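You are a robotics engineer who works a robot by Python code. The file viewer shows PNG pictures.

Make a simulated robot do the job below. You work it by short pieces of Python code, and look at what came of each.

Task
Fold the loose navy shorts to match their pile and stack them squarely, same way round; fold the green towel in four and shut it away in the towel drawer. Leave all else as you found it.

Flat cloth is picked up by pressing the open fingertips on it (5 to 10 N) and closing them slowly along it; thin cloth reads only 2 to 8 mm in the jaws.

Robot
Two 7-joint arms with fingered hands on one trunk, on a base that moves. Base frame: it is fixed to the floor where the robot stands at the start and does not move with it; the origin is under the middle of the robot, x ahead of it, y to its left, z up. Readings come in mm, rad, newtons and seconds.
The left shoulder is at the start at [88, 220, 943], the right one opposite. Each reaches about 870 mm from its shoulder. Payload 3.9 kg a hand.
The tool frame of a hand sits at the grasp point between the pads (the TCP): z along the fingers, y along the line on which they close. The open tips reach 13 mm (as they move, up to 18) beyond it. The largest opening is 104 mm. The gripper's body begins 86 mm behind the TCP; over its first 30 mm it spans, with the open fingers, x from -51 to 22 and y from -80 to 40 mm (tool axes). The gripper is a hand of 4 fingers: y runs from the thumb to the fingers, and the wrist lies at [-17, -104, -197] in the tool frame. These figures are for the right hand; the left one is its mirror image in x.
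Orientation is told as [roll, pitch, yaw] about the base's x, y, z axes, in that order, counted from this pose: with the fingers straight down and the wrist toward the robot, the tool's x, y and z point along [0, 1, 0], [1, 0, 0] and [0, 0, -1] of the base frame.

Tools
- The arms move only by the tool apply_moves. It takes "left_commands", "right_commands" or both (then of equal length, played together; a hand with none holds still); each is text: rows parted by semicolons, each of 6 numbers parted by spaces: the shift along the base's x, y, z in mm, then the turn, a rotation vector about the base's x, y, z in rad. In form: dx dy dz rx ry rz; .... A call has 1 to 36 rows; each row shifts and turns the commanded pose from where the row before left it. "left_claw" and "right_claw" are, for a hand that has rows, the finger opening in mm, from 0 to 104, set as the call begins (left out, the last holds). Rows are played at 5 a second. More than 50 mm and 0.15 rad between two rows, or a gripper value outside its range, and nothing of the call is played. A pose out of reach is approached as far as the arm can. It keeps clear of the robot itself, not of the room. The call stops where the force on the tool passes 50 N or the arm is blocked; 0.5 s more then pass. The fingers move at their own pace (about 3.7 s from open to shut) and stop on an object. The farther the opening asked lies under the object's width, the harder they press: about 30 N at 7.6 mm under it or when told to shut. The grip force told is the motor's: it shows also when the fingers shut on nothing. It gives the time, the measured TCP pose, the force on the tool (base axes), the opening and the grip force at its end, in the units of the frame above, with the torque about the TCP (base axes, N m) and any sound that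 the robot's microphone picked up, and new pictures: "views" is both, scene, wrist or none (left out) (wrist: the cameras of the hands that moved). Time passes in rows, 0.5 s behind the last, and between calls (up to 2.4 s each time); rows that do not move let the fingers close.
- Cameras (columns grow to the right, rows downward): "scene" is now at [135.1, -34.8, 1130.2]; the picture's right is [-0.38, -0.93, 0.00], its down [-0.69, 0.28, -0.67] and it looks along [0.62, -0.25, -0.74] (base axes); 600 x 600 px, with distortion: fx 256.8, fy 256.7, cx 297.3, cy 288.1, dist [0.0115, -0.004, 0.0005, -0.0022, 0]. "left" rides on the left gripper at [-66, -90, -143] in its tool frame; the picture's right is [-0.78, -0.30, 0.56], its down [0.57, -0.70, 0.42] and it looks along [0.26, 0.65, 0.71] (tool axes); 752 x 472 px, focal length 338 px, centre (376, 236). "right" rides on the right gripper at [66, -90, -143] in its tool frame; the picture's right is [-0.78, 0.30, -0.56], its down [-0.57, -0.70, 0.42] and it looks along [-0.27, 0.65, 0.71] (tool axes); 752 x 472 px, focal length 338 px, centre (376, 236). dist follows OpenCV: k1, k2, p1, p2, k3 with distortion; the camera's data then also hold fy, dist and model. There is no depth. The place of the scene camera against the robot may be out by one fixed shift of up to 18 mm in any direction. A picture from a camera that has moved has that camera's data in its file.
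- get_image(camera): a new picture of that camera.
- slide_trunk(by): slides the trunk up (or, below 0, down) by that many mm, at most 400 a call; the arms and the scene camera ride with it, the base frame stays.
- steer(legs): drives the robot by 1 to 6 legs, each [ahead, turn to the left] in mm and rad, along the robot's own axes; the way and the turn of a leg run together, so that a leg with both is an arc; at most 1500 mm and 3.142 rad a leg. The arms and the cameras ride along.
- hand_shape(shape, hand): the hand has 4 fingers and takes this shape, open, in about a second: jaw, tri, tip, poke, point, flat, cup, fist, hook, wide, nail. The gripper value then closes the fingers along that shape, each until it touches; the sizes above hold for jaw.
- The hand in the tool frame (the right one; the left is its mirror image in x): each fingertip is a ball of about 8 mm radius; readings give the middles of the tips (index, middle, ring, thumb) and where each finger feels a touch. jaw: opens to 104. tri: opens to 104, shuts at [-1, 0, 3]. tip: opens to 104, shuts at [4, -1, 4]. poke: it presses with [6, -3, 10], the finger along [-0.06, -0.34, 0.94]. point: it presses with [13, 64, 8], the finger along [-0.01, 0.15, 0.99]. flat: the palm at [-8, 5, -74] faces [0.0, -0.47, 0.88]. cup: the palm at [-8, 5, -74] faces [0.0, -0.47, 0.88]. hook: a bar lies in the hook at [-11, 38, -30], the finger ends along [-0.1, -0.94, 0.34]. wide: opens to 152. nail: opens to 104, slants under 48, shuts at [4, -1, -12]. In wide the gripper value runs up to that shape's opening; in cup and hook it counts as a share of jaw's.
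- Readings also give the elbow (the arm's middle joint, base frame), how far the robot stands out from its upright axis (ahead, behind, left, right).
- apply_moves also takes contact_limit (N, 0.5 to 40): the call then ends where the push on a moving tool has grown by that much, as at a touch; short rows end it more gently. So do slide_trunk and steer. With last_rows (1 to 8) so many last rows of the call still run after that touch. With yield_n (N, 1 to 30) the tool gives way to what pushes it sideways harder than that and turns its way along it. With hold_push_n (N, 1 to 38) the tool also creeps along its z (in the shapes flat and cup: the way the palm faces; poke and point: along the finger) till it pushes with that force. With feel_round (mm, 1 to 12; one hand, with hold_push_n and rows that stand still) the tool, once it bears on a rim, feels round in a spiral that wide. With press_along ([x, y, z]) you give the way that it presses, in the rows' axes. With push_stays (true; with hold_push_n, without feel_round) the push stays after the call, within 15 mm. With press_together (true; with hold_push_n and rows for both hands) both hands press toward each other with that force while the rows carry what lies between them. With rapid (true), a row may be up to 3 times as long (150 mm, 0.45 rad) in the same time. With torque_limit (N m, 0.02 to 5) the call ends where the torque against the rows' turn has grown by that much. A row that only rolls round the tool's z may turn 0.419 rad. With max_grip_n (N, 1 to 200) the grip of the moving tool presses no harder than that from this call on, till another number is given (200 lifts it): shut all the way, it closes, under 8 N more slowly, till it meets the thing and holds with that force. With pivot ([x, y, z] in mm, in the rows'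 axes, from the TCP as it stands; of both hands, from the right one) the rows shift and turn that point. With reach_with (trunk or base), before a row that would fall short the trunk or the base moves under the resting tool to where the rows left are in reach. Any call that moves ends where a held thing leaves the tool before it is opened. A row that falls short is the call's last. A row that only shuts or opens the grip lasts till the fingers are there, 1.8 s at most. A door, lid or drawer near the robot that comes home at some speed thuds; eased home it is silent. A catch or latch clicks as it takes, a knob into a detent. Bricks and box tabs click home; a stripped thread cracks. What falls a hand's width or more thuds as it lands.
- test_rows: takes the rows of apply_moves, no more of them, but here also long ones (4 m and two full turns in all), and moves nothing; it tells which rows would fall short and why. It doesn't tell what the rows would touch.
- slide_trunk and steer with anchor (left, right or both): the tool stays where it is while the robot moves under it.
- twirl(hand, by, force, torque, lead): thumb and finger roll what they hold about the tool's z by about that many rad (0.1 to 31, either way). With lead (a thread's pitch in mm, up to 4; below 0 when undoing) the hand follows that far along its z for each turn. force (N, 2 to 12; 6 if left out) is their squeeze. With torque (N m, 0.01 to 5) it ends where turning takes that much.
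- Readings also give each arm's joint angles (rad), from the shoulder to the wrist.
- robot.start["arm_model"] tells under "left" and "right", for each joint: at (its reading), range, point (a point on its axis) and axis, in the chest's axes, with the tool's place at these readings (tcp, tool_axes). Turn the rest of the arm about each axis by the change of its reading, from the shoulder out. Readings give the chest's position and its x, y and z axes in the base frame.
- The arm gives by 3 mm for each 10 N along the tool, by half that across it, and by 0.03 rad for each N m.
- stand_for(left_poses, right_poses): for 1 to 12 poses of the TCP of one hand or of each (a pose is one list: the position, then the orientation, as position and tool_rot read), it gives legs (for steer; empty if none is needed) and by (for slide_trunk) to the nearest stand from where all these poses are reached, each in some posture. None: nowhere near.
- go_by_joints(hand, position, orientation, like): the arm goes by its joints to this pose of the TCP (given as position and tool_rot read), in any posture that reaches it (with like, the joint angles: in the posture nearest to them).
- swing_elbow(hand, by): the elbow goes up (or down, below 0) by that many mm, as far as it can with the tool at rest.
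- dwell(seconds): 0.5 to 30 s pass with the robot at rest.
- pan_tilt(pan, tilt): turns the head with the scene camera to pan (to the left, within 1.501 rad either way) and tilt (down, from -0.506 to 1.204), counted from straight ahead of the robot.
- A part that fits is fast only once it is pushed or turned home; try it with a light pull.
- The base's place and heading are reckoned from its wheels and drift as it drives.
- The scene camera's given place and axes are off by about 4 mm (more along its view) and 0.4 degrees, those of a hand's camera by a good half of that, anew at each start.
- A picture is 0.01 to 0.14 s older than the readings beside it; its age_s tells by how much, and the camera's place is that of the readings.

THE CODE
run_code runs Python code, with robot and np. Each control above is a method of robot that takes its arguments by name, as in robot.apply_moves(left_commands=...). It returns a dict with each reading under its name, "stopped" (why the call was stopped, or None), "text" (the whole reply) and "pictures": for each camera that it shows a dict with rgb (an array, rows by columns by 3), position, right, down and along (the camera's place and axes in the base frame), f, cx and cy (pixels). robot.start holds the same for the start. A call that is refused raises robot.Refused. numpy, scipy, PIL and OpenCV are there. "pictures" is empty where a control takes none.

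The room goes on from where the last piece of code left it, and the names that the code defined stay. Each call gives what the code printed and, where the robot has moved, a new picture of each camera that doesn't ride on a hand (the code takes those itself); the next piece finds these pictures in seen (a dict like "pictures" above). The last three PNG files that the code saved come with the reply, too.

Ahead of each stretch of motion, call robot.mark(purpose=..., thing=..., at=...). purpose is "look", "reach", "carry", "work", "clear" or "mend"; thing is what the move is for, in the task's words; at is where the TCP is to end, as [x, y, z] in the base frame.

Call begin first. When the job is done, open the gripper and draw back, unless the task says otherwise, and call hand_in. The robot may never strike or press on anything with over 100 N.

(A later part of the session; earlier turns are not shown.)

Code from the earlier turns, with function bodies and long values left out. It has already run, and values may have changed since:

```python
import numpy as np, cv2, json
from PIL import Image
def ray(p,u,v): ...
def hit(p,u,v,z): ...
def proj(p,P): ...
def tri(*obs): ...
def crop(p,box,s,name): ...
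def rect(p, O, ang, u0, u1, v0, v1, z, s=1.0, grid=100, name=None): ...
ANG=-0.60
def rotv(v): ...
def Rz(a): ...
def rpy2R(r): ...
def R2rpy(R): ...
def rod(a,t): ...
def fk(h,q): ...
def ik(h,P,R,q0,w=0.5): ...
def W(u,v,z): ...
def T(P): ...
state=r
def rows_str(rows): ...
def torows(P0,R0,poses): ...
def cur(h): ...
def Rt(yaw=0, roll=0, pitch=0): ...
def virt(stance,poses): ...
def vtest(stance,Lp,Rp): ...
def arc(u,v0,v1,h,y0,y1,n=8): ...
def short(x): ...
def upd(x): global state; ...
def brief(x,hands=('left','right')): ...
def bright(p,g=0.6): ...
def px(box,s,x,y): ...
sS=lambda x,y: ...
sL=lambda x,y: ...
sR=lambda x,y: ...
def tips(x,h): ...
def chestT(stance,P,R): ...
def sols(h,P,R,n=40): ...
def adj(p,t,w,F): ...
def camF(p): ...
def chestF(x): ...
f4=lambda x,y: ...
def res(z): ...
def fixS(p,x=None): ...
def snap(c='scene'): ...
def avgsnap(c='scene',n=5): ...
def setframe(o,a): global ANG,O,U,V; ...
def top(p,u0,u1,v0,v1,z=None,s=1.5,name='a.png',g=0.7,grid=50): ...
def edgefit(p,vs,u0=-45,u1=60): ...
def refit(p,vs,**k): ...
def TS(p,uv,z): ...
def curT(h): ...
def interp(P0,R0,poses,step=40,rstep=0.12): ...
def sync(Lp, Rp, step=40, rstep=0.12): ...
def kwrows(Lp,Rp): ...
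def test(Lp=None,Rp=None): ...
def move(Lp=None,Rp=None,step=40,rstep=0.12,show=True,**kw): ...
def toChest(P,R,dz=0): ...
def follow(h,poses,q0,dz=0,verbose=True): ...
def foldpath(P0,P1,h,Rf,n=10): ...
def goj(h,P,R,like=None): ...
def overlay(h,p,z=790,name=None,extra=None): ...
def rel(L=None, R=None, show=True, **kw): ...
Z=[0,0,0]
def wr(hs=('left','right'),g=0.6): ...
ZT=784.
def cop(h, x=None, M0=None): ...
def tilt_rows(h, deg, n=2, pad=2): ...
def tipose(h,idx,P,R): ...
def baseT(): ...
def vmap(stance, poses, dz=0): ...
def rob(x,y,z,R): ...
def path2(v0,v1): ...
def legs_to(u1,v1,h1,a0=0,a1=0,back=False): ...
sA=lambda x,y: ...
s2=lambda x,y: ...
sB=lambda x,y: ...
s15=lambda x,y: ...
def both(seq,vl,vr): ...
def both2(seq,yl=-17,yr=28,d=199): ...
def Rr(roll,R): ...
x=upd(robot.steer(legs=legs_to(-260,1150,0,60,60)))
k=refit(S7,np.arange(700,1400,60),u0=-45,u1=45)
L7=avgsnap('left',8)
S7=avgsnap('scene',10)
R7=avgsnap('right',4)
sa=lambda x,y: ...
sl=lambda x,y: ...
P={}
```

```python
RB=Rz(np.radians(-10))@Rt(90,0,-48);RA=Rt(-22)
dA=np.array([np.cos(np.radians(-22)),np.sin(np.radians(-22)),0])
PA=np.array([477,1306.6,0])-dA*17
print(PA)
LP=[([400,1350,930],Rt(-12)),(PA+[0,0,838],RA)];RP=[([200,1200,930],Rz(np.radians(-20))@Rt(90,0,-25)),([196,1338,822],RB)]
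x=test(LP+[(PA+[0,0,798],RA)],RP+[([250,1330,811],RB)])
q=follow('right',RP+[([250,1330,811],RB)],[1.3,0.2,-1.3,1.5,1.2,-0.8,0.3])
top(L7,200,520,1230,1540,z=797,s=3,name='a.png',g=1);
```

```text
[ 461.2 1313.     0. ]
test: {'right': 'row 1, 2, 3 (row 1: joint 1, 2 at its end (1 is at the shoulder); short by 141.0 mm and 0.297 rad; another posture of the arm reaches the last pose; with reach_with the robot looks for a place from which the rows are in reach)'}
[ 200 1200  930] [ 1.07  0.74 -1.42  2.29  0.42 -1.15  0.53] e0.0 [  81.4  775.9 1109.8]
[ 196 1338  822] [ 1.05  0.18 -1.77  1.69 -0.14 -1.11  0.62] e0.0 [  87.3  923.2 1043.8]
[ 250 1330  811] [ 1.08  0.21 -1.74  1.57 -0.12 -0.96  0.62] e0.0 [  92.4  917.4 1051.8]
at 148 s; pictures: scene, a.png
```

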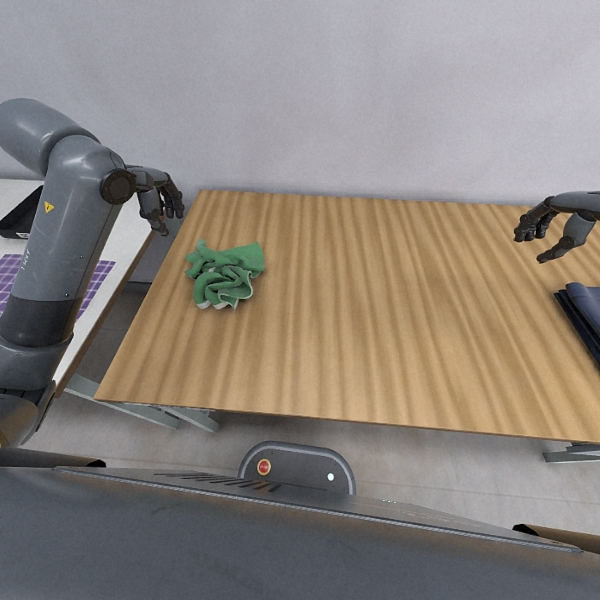

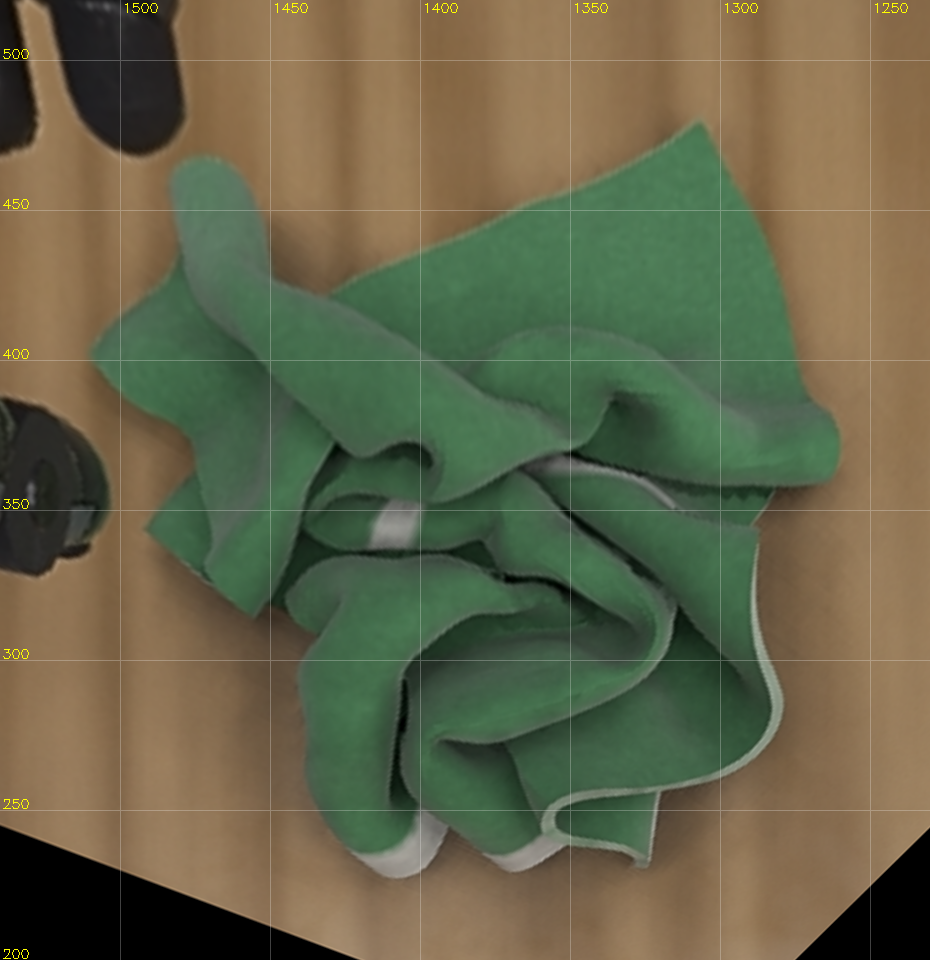

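```python
robot.mark(purpose="reach",thing="green towel, two corners of one edge",at=W(250,1330,811).tolist())
upd(robot.hand_shape(shape='tri',hand='right'))
R1=Rz(np.radians(-15))@Rt(90,0,-38)
q=follow('right',[([170,1270,890],R1)],[1.07,0.5,-1.5,2.0,0.2,-1.1,0.55])
goj('right',[170,1270,890],R1,q)
LP=[([420,1335,910],Rt(-15)),(PA+[0,0,836],RA)];RP=[([182,1320,850],RB),([194,1336,818],RB)]
if not short(test(LP+[(PA+[0,0,798],RA)],RP+[([250,1330,811],RB)])):
    a,b=sync(LP,RP,step=20);print(len(a))
    x=move(LP,RP,step=16,left_claw=45,right_claw=30)
    for h in('left','right'): print([T(t) for t in tips(state,h)])
    w=wr(g=0.8);overlay('left',w['left'],z=788,name='l.png')
```

```text
[ 170 1270  890] [ 1.05  0.44 -1.62  2.11  0.06 -1.27  0.57] e0.0 [  93.3  853.5 1065.9]
t 152.3 stopped: None
right T [ 169.7 1270.5  890.1] rpyT [-37.9   0.1  74.9] F [-0.1  0.4  0.3] w 103.5 g 0.1 q [1.012, 0.428, -1.597, 2.108, 0.051, -1.281, 0.532] elb [  87.4  853.5 1055.9]
base [-233.9 1136.7] -2.1 chest z 1192.5
test: ok
15
t 156.4 stopped: None
left T [ 461.3 1313.4  837.1] rpyT [  0.1   0.1 -21.8] F [ 0.2 -0.2 -0.1] w 43.3 g 0.0 q [0.571, 0.49, -0.417, 1.419, 0.592, -1.112, 0.127] elb [  34.6 1458.   991.1]
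right T [ 193.5 1335.8  819.1] rpyT [-48.2  -0.1  80.3] F [-0.4  0.2  0.5] w 30.1 g 0.0 q [1.0, 0.188, -1.744, 1.689, -0.18, -1.112, 0.583] elb [  79.5  917.3 1031.9]
base [-233.9 1136.7] -2.1 chest z 1191.3
left joints allow a turn about the tool's z of : [1.047, -0.873]
right joints allow a turn about the tool's z of : [1.222, -1.222]
[array([ 485.8, 1294.6,  832.9]), array([ 493.6, 1312.6,  833.5]), array([ 501. , 1332.3,  835.5]), array([ 432.1, 1324.6,  834. ])]
[array([ 193.8, 1359.4,  809.9]), array([ 207.8, 1356.4,  824.1]), array([ 172.2, 1332.4,  877.9]), array([ 191.2, 1312.1,  817.5])]
at 156 s; pictures: scene, r.png, l.png
```

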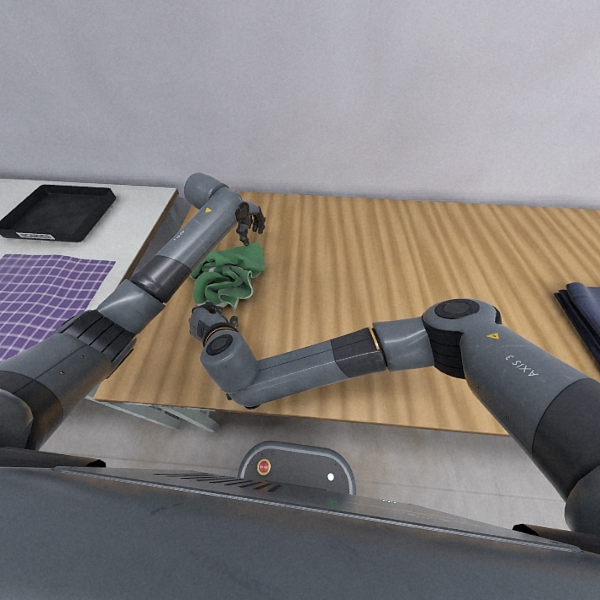

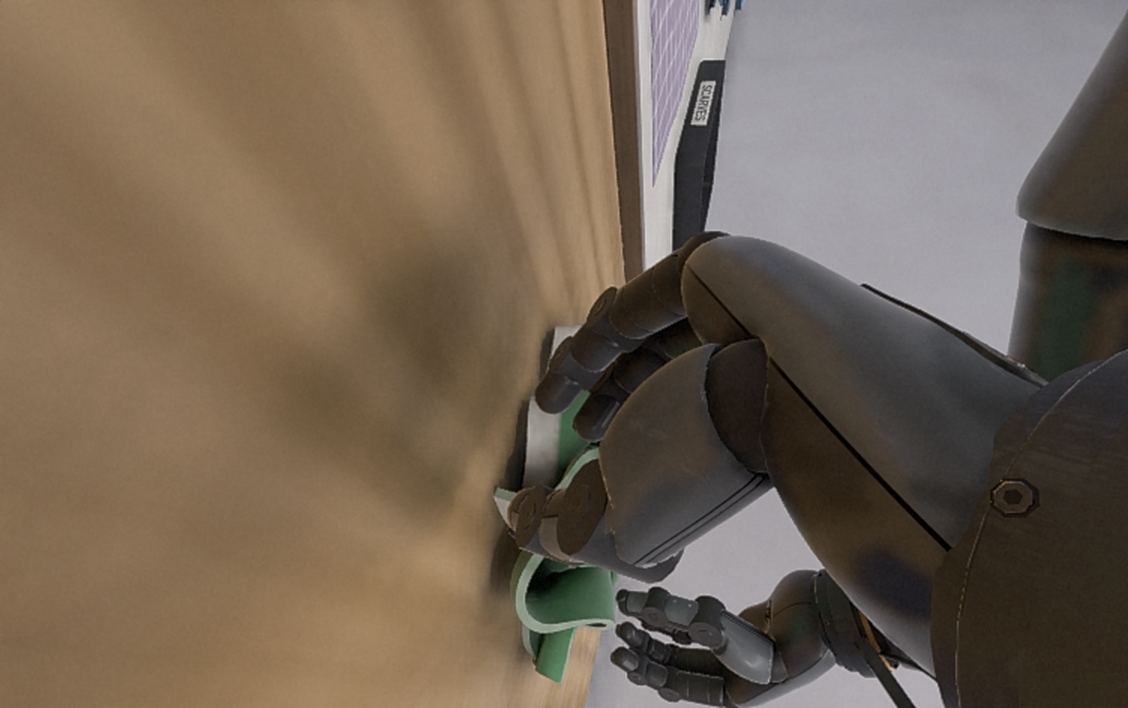

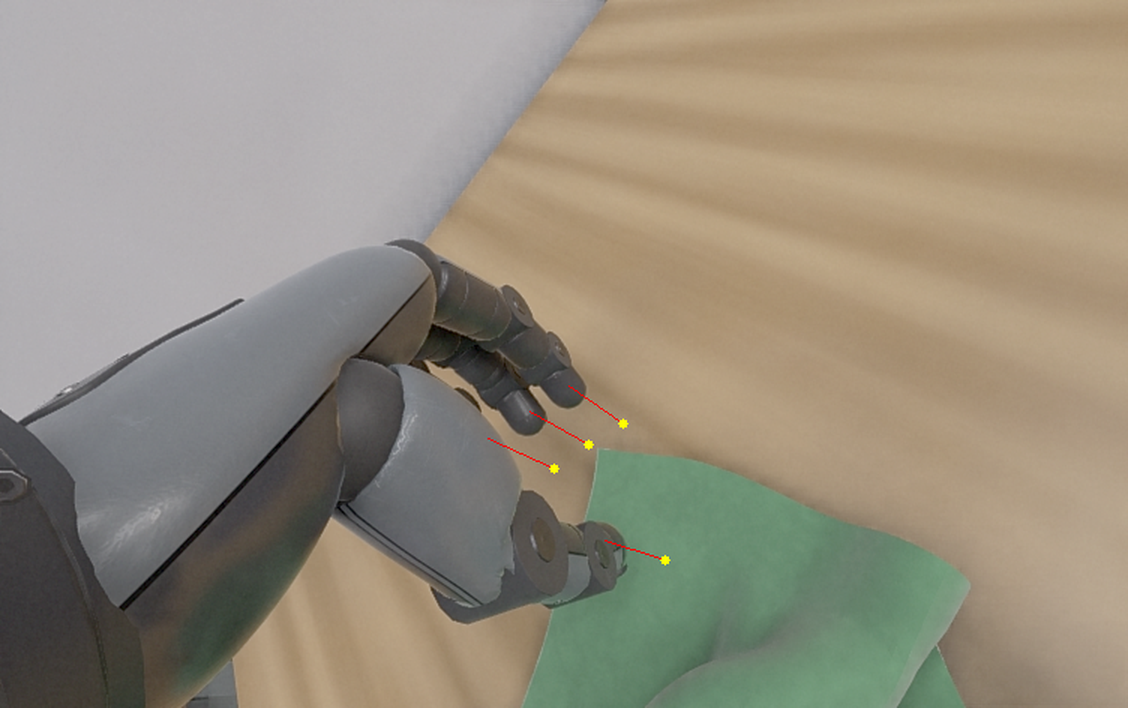

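```python
for nm,obs in(('A',[(S7,*sa(903,184)),(L7,*sl(507,50)),(w['left'],*s15(597,448))]),('A LL',[(L7,*sl(507,50)),(w['left'],*s15(597,448))]),('B',[(S7,*sa(655,928)),(L7,*sl(1183,912)),(w['right'],*s15(495,490))])):
    X,e=tri(*obs);print(nm,T(X),np.array(e))
print(TS(w['left'],s15(597,448),795),TS(w['left'],s15(597,448),788))
im=cv2.resize(bright(w['right'],0.6)['rgb'],None,fx=4,fy=4,interpolation=cv2.INTER_CUBIC)
for nm in('B','nearB','bend','bulge','band1','band2','hump'):
    q=proj(w['right'],W(*P[nm]))[0];c=tuple(int(v) for v in q*4+1.5);cv2.circle(im,c,5,(255,0,0),-1);cv2.putText(im,nm,c,0,0.6,(255,255,0),1)
for t in np.array(state['right_fingertips'])[[0,1,3]]:
    q=proj(w['right'],W(*(np.array([249,1328,810])+RB@t)))[0];cv2.circle(im,tuple(int(v) for v in q*4+1.5),45,(0,0,255),2)
Image.fromarray(im[800:1888,1100:1900]).save('r.png')
```

```text
A [ 478.3 1307.6  799.1] [1.1 1.6 2.6]
A LL [ 472.2 1307.9  808.1] [1.7 1.7]
B [ 233.8 1326.5  786.9] [3.4 3.  4.1]
[ 483.5 1310.2  795. ] [ 488.4 1311.1  788. ]
at 156 s; pictures: r.png
```

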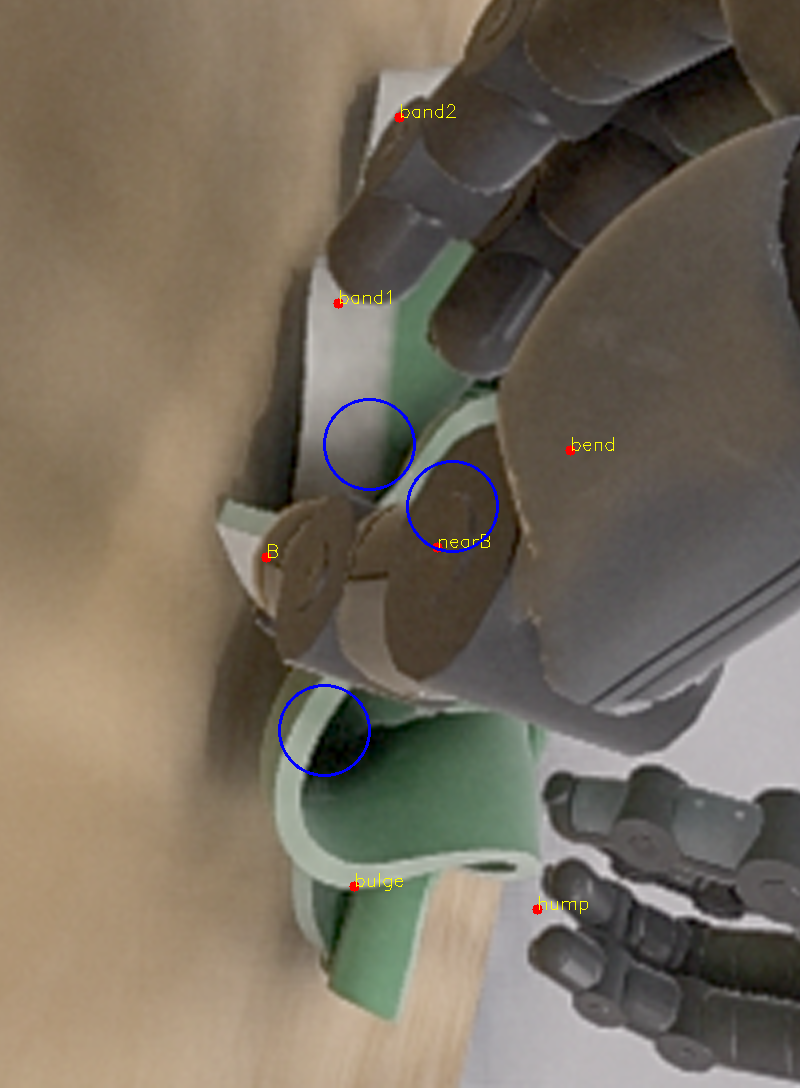

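```python
def tiltR(R,deg):
    ax=R[:,0]
    if np.cross(ax,R[:,1])[2]>0: ax=-ax
    return rotv(ax*np.radians(deg))@R
RA2=tiltR(RA,2.5);PA2=PA+dA*4+[0,1,0]
LP=[(PA2+[0,0,818],RA2),(PA2+[0,0,799.5],RA2)];RP=[([212,1335,805],RB),([247,1329.5,804.5],RB)]
x=move(LP,RP,step=8,right_claw=25)
for h in('left','right'): print([T(t) for t in tips(state,h)])
w=wr(g=0.7)
```

```text
t 158.5 stopped: None
left T [ 465.  1312.4  798.6] rpyT [ -0.    2.5 -22.2] F [-0.  -0.1  0.4] w 43.3 g 0.1 q [0.6, 0.454, -0.452, 1.281, 0.602, -1.052, 0.091] elb [  41.6 1445.5  992. ]
right T [ 247.6 1329.6  804.3] rpyT [-48.2   0.   79.9] F [-0.9  0.2  0.5] w 24.8 g 0.1 q [1.025, 0.202, -1.721, 1.55, -0.159, -0.962, 0.595] elb [  84.4  916.1 1038.9]
base [-233.9 1136.7] -2.1 chest z 1191.7
left joints allow a turn about the tool's z of : [0.873, -0.698]
right joints allow a turn about the tool's z of : [1.222, -1.047]
[array([ 489.2, 1293.6,  793.2]), array([ 497.2, 1311.5,  793.7]), array([ 504.7, 1331.1,  795.7]), array([ 435.8, 1323.9,  796.7])]
[array([ 248.3, 1349.8,  794.3]), array([ 261.5, 1347.8,  810. ]), array([ 226.3, 1326.5,  863.1]), array([ 245.7, 1307.4,  802.9])]
at 158 s; pictures: scene, l.png, r.png
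```

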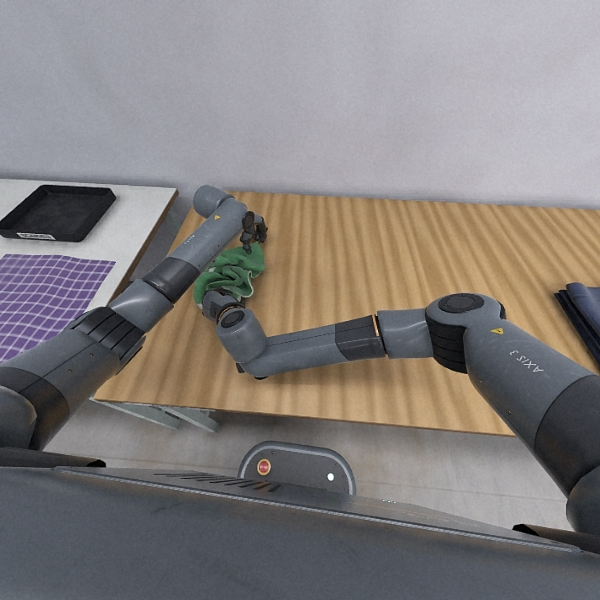

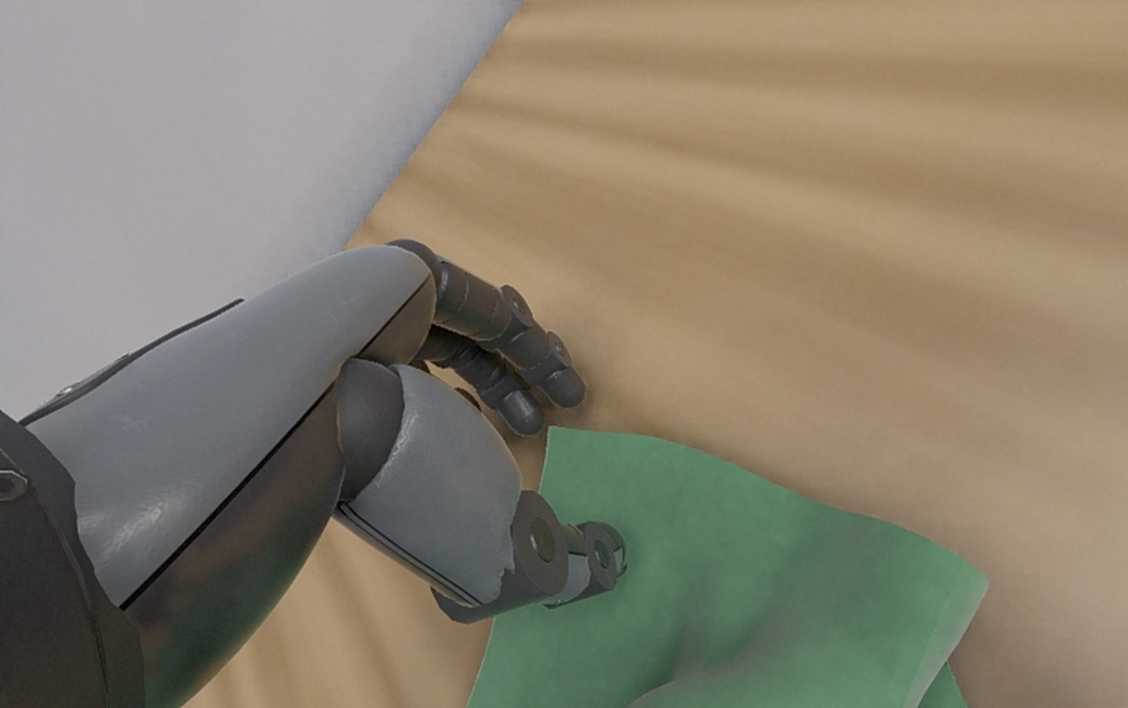

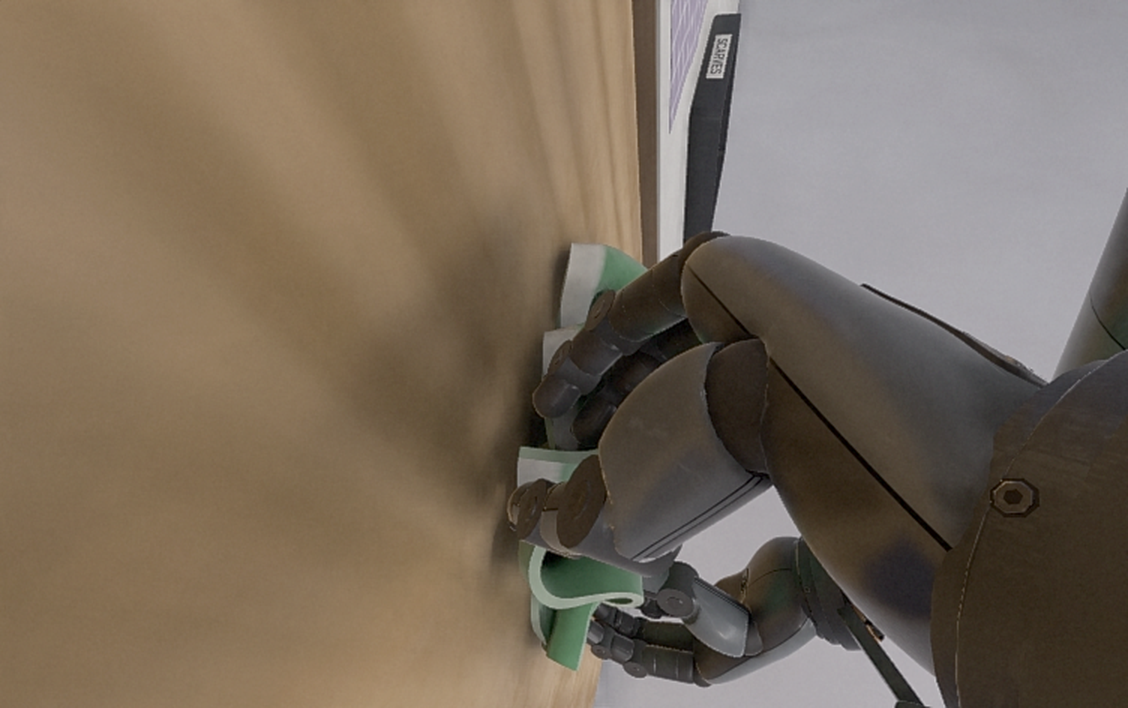

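```python
robot.mark(purpose="work",thing="green towel, pinch the two corners",at=W(446,1320,797).tolist())
d=-dA*2.5
x=rel([d+[0,0,-1.5]]+[d]*7+[Z]*3,[Z]*11,left_claw=0,right_claw=0)
print(x['left_fingertips'],x['right_fingertips'])
w=wr(g=0.7)
```

```text
t 161.8 stopped: None
left T [ 446.9 1319.6  797.9] rpyT [  0.    2.5 -22.1] F [ 0.1 -0.   1.1] w 0.0 g 29.7 q [0.532, 0.48, -0.438, 1.379, 0.59, -1.077, 0.105] elb [  25.6 1457.3  983. ]
right T [ 248.4 1330.1  804.2] rpyT [-48.2   0.   79.8] F [-0.9  0.3  0.6] w 0.0 g 29.7 q [1.025, 0.201, -1.719, 1.548, -0.159, -0.958, 0.595] elb [  84.4  916.1 1038.9]
base [-233.9 1136.7] -2.1 chest z 1191.7
left_mean force : [0.02, -0.18, 1.01]
right_mean force : [-0.44, 0.78, 0.63]
left joints allow a turn about the tool's z of : [1.047, -0.698]
right joints allow a turn about the tool's z of : [1.222, -1.047]
[[-7.5, 2.8, 3.5], [10.9, 0.9, 3.9], [28.2, -0.1, 0.7], [2.0, -2.1, 2.3]] [[7.2, 3.2, 4.2], [-10.8, 5.4, 5.4], [-29.8, -4.6, -64.5], [-0.2, -6.0, 3.9]]
at 162 s; pictures: scene, l.png, r.png
```

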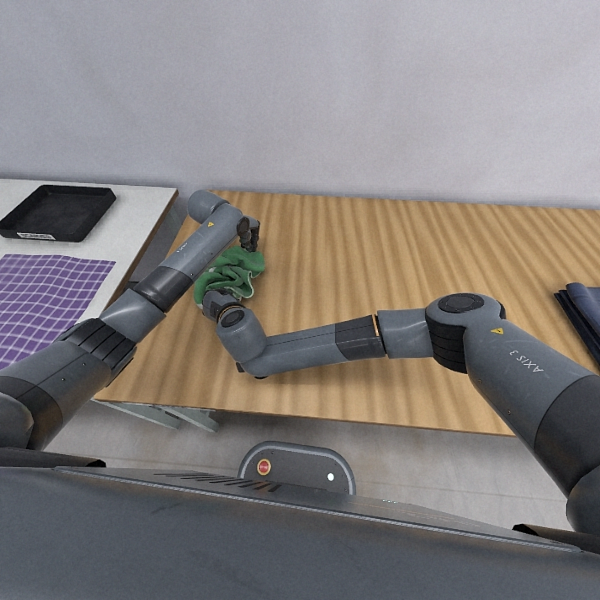

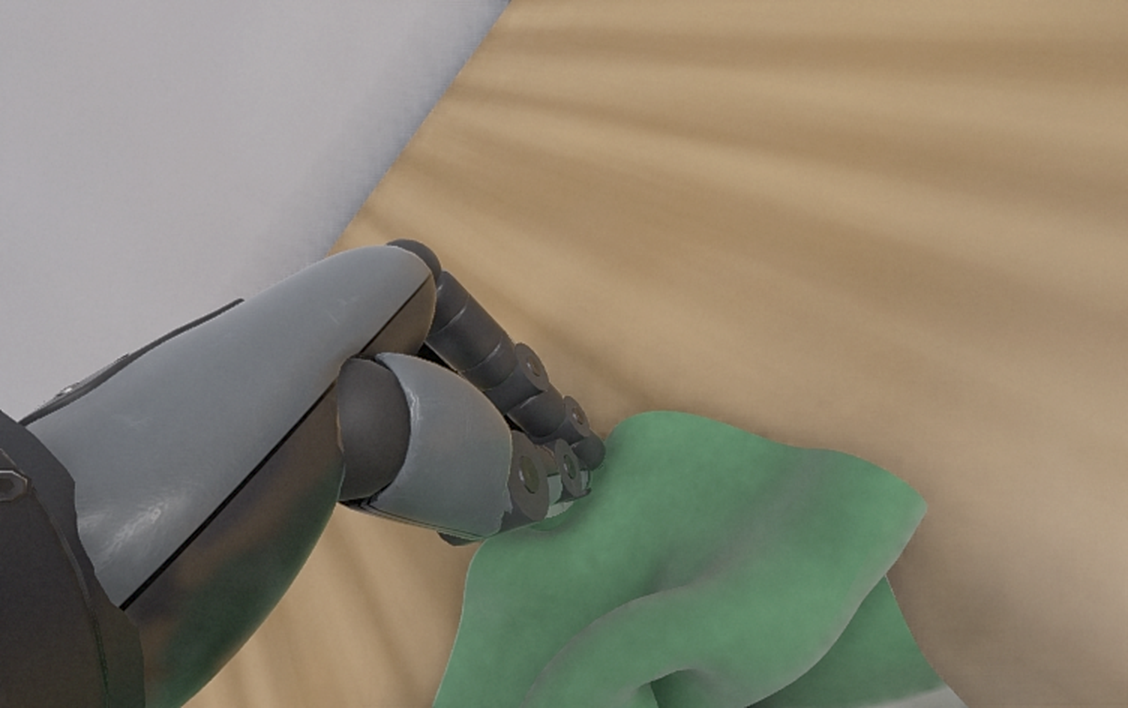

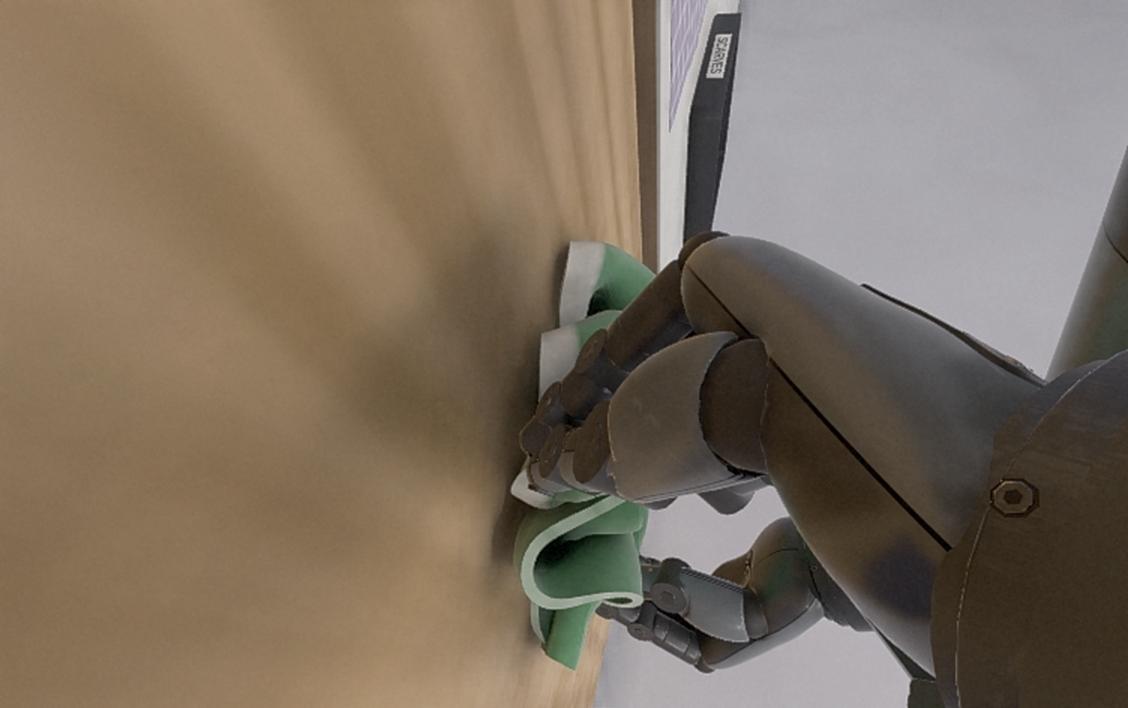

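```python
x=rel([[0,0,6],[0,0,10],[0,0,12],[0,0,12]],[[-2,-2,6],[-4,-4,10],[-4,-5,12],[-4,-5,12]])
print(x['left_fingertips'],x['right_fingertips'])
w=wr(g=0.7)
```

```text
t 163.2 stopped: None
left T [ 447.1 1320.1  837.6] rpyT [ -0.    2.5 -22.2] F [-0.2 -0.4  0. ] w 0.0 g 18.5 q [0.552, 0.508, -0.408, 1.463, 0.609, -1.169, 0.126] elb [  30.1 1464.5  990.1]
right T [ 234.2 1313.2  843.8] rpyT [-48.2   0.   79.9] F [-0.2  0.3  0.3] w 0.0 g 30.1 q [1.049, 0.291, -1.682, 1.742, -0.113, -1.054, 0.539] elb [  91.8  892.8 1051.9]
base [-233.9 1136.7] -2.1 chest z 1191.7
left joints allow a turn about the tool's z of : [1.222, -0.698]
right joints allow a turn about the tool's z of : [1.396, -1.222]
[[-7.0, 5.7, 5.2], [10.7, 2.7, 4.1], [29.6, 3.1, 1.7], [-0.2, -4.8, 2.6]] [[7.2, 3.2, 4.2], [-10.8, 5.4, 5.4], [-29.8, -4.6, -64.5], [-1.2, -5.7, 3.9]]
at 164 s; pictures: scene, l.png, r.png
```

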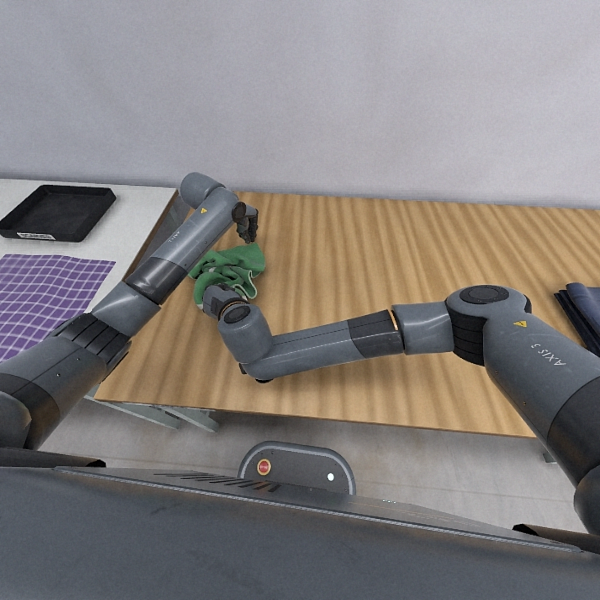

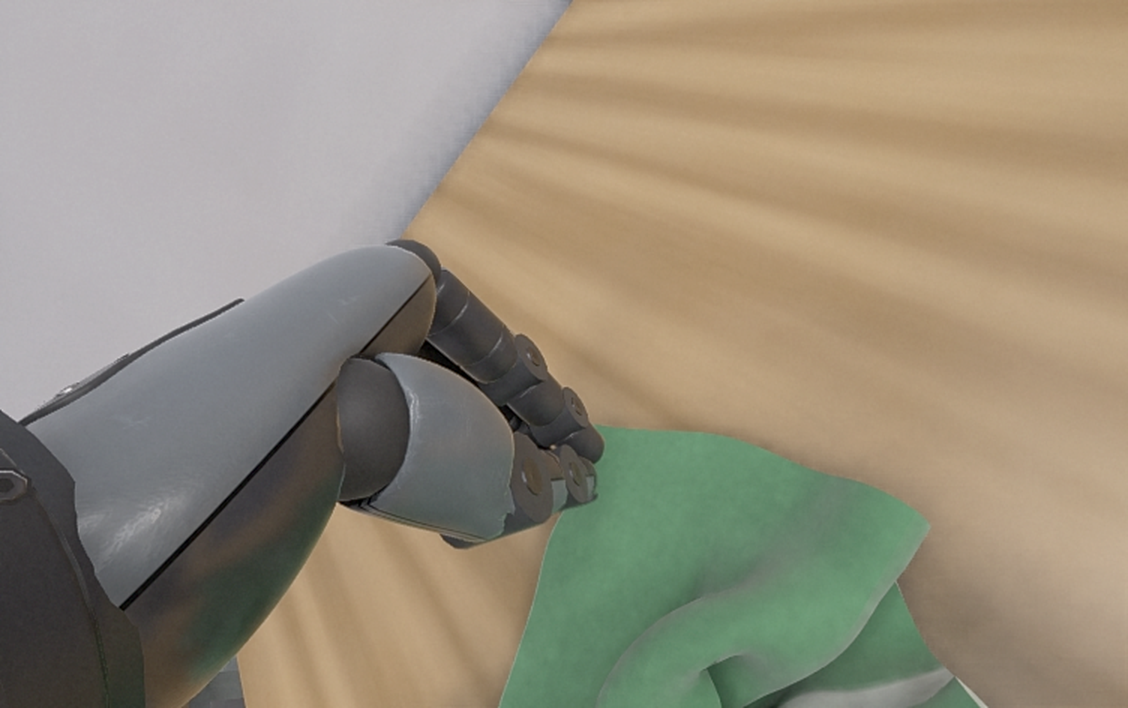

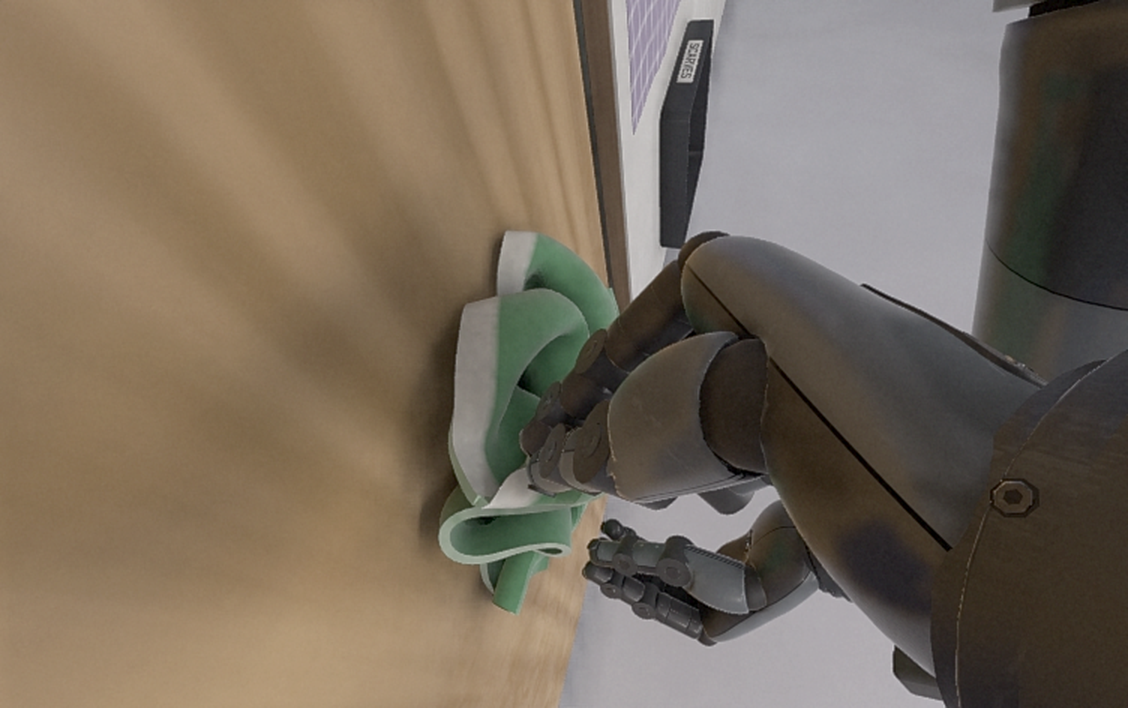

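```python
robot.mark(purpose="mend",thing="green towel, far corner",at=W(435,1324,797).tolist())
top(w['left'],360,520,1240,1420,z=790,s=5,name='a.png',g=0.9)
PA3=np.array([478,1307.6,0])-dA*48
x=move([(PA3+[0,0,822],RA),(PA3+[0,0,812],RA)],None,step=4,left_claw=38)
print([T(t) for t in tips(state,'left')])
w=wr(['left'],g=0.8);overlay('left',w['left'],z=788,name='l.png');
```

```text
t 166.0 stopped: None
left T [ 432.7 1325.7  812.1] rpyT [  0.    0.  -22.2] F [ 0.  -0.2  0.2] w 38.8 g 0.2 q [0.454, 0.513, -0.403, 1.511, 0.576, -1.084, 0.119] elb [   5.6 1471.1  975. ]
base [-233.9 1136.7] -2.1 chest z 1191.7
left joints allow a turn about the tool's z of : [1.222, -0.175]
[array([ 454.3, 1306.7,  809. ]), array([ 461.5, 1325.9,  807.7]), array([ 469.5, 1345.6,  810.9]), array([ 407. , 1336. ,  810.2])]
at 166 s; pictures: scene, a.png, l.png
```

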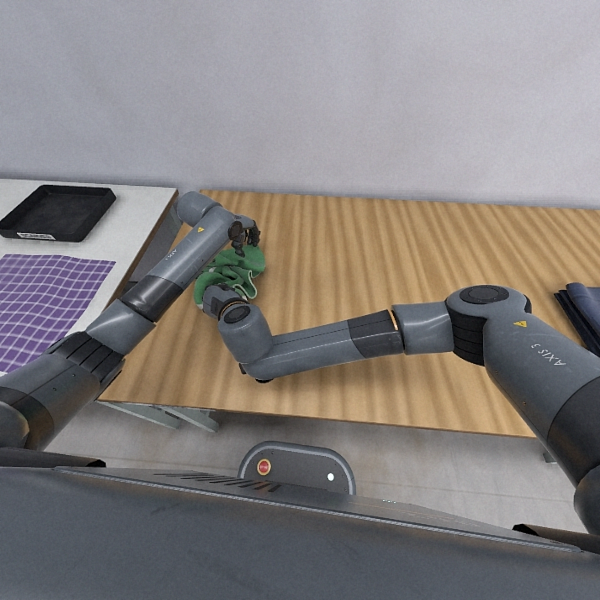

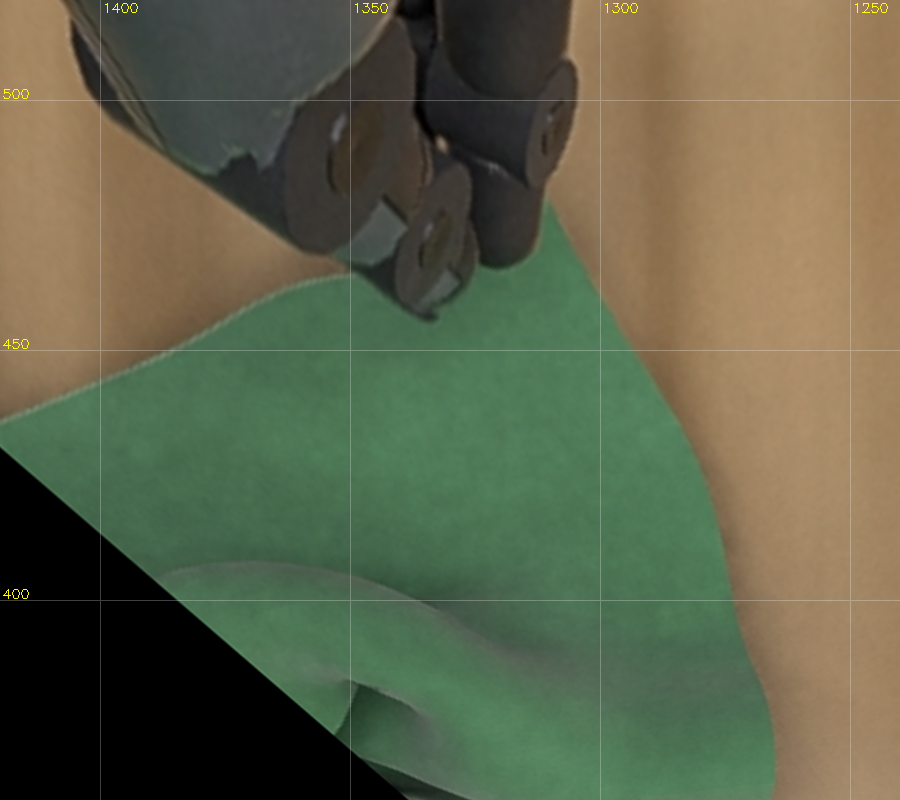

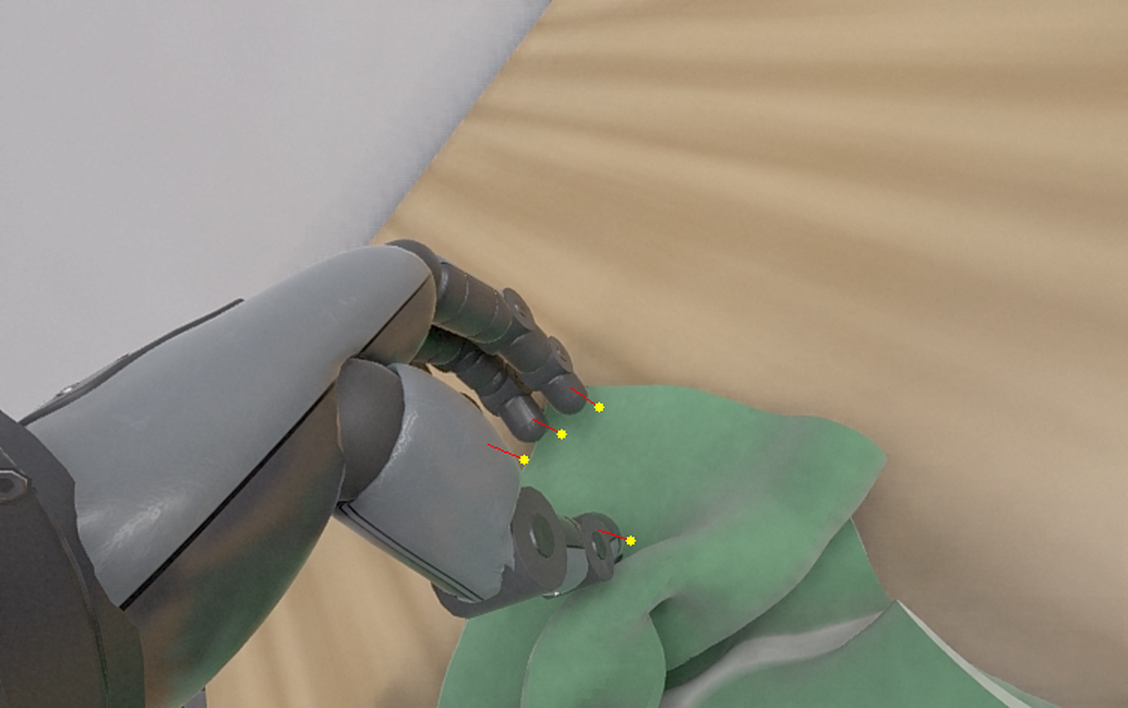

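```python
x=rel([[-2,-2,-5]]+[Z]*8,None,hold_push_n=8)
print(cop('left'),x['left_fingertips'])
w=wr(['left'],g=0.8)
```

```text
t 168.3 stopped: None
left T [ 431.3 1323.   796.8] rpyT [  0.1  -0.4 -22.1] F [-0.9  1.3  8.5] w 36.1 g 0.0 q [0.445, 0.496, -0.417, 1.48, 0.559, -1.042, 0.113] elb [   2.7 1467.9  970.9]
base [-233.9 1136.7] -2.1 chest z 1191.6
left_mean force : [0.05, 0.56, 5.6]
right_mean force : [0.05, 0.5, 0.32]
left joints allow a turn about the tool's z of : [1.222, 0.0]
[ 3.7 -2. ] [[-9.0, 25.8, 3.9], [10.8, 25.7, 3.6], [32.4, 26.5, 1.2], [-0.2, -27.7, 1.9]]
at 168 s; pictures: scene, l.png
```

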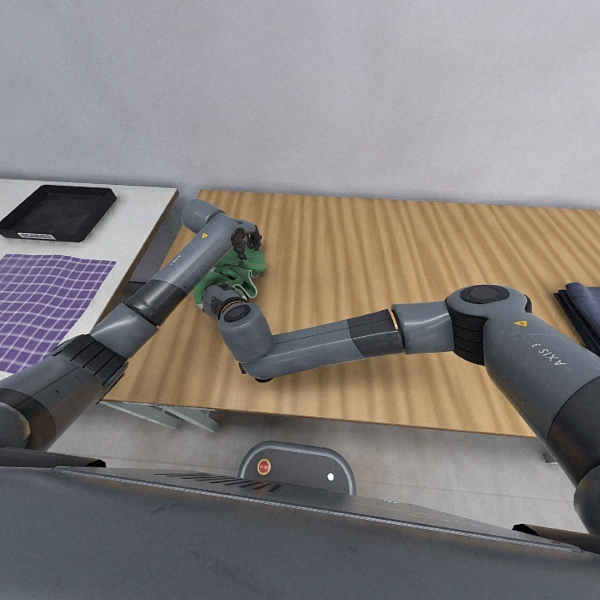

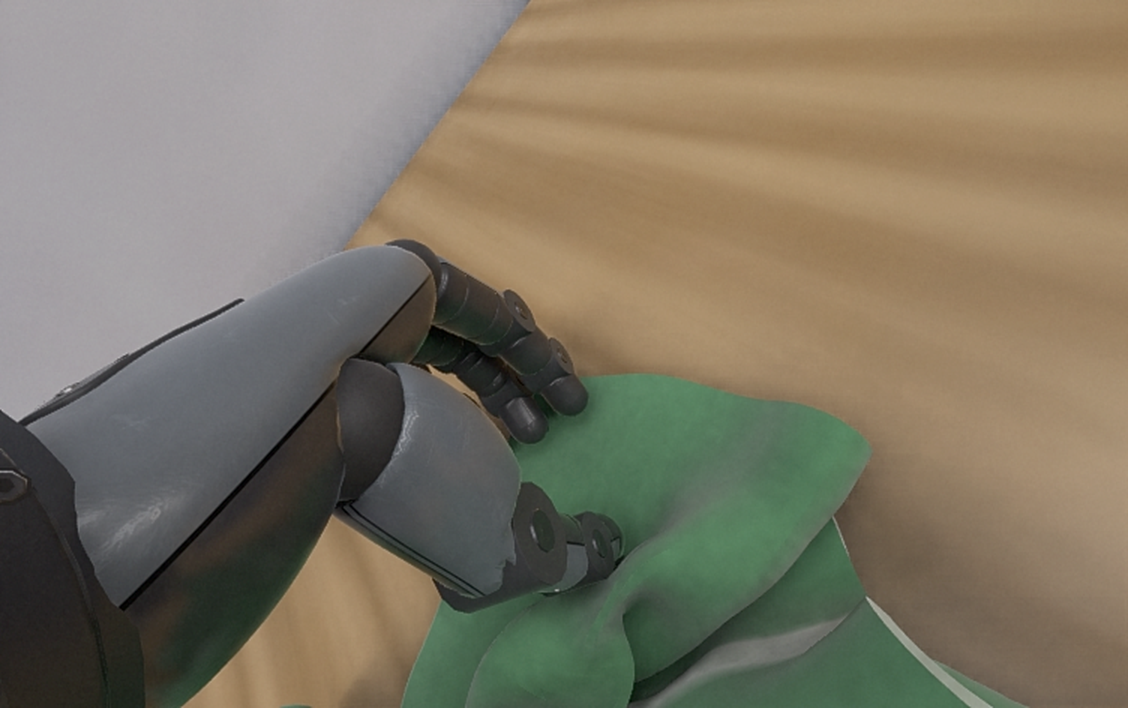

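```python
x=rel([Z]*9,None,hold_push_n=8,left_claw=0)
print(cop('left'),x['left_fingertips'])
p0=avgsnap('left',2);Image.fromarray(bright(p0,0.8)['rgb']).resize((1128,708),Image.LANCZOS).save('a.png')
robot.mark(purpose="work",thing="green towel, spread it between the hands",at=W(380,1330,1230).tolist())
x=rel([[0,0,6],[0,0,10],[0,0,14],[0,0,18],[0,0,18]],[[0,-6,6],[0,-10,10],[0,-14,12],[0,-18,14],[0,-18,14]])
print(x['left_fingertips'],x['right_fingertips'])
w=wr(g=0.8)
```

```text
t 172.0 stopped: None
left T [ 431.6 1321.7  797.3] rpyT [  0.2  -0.4 -22.2] F [ 0.5 -0.7  8.1] w 0.0 g 30.4 q [0.445, 0.496, -0.417, 1.482, 0.557, -1.042, 0.115] elb [   2.7 1467.9  970.9]
base [-233.9 1136.7] -2.1 chest z 1191.6
left_mean force : [-0.32, -0.98, 7.6]
right_mean force : [0.1, 0.58, 0.27]
left joints allow a turn about the tool's z of : [1.222, 0.0]
[13.2 -5.2] [[-7.9, 0.4, 3.2], [11.5, 6.9, 5.1], [29.3, 1.2, 0.4], [1.2, -5.3, 3.7]]
t 173.7 stopped: None
left T [ 430.7 1322.9  857.7] rpyT [  0.1   0.  -22.2] F [-0.  -0.1  0.2] w 0.0 g 29.9 q [0.48, 0.539, -0.374, 1.602, 0.597, -1.19, 0.148] elb [  11.4 1478.1  983.1]
right T [ 233.8 1247.5  900.7] rpyT [-47.8   0.   80. ] F [-0.3  0.4  0. ] w 0.0 g 29.7 q [1.103, 0.559, -1.639, 2.056, -0.04, -1.091, 0.49] elb [  96.5  824.1 1090.9]
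base [-233.9 1136.7] -2.1 chest z 1192.0
left joints allow a turn about the tool's z of : [1.396, -0.524]
right joints allow a turn about the tool's z of : [1.92, -2.443]
[[-7.9, 0.4, 3.2], [12.0, 4.6, 4.7], [29.3, -0.6, -0.7], [3.8, -1.6, 1.7]] [[7.2, 3.2, 4.2], [-10.8, 5.4, 5.4], [-29.8, -4.6, -64.5], [-1.2, -5.7, 3.9]]
at 174 s; pictures: scene, a.png, l.png, r.png
```

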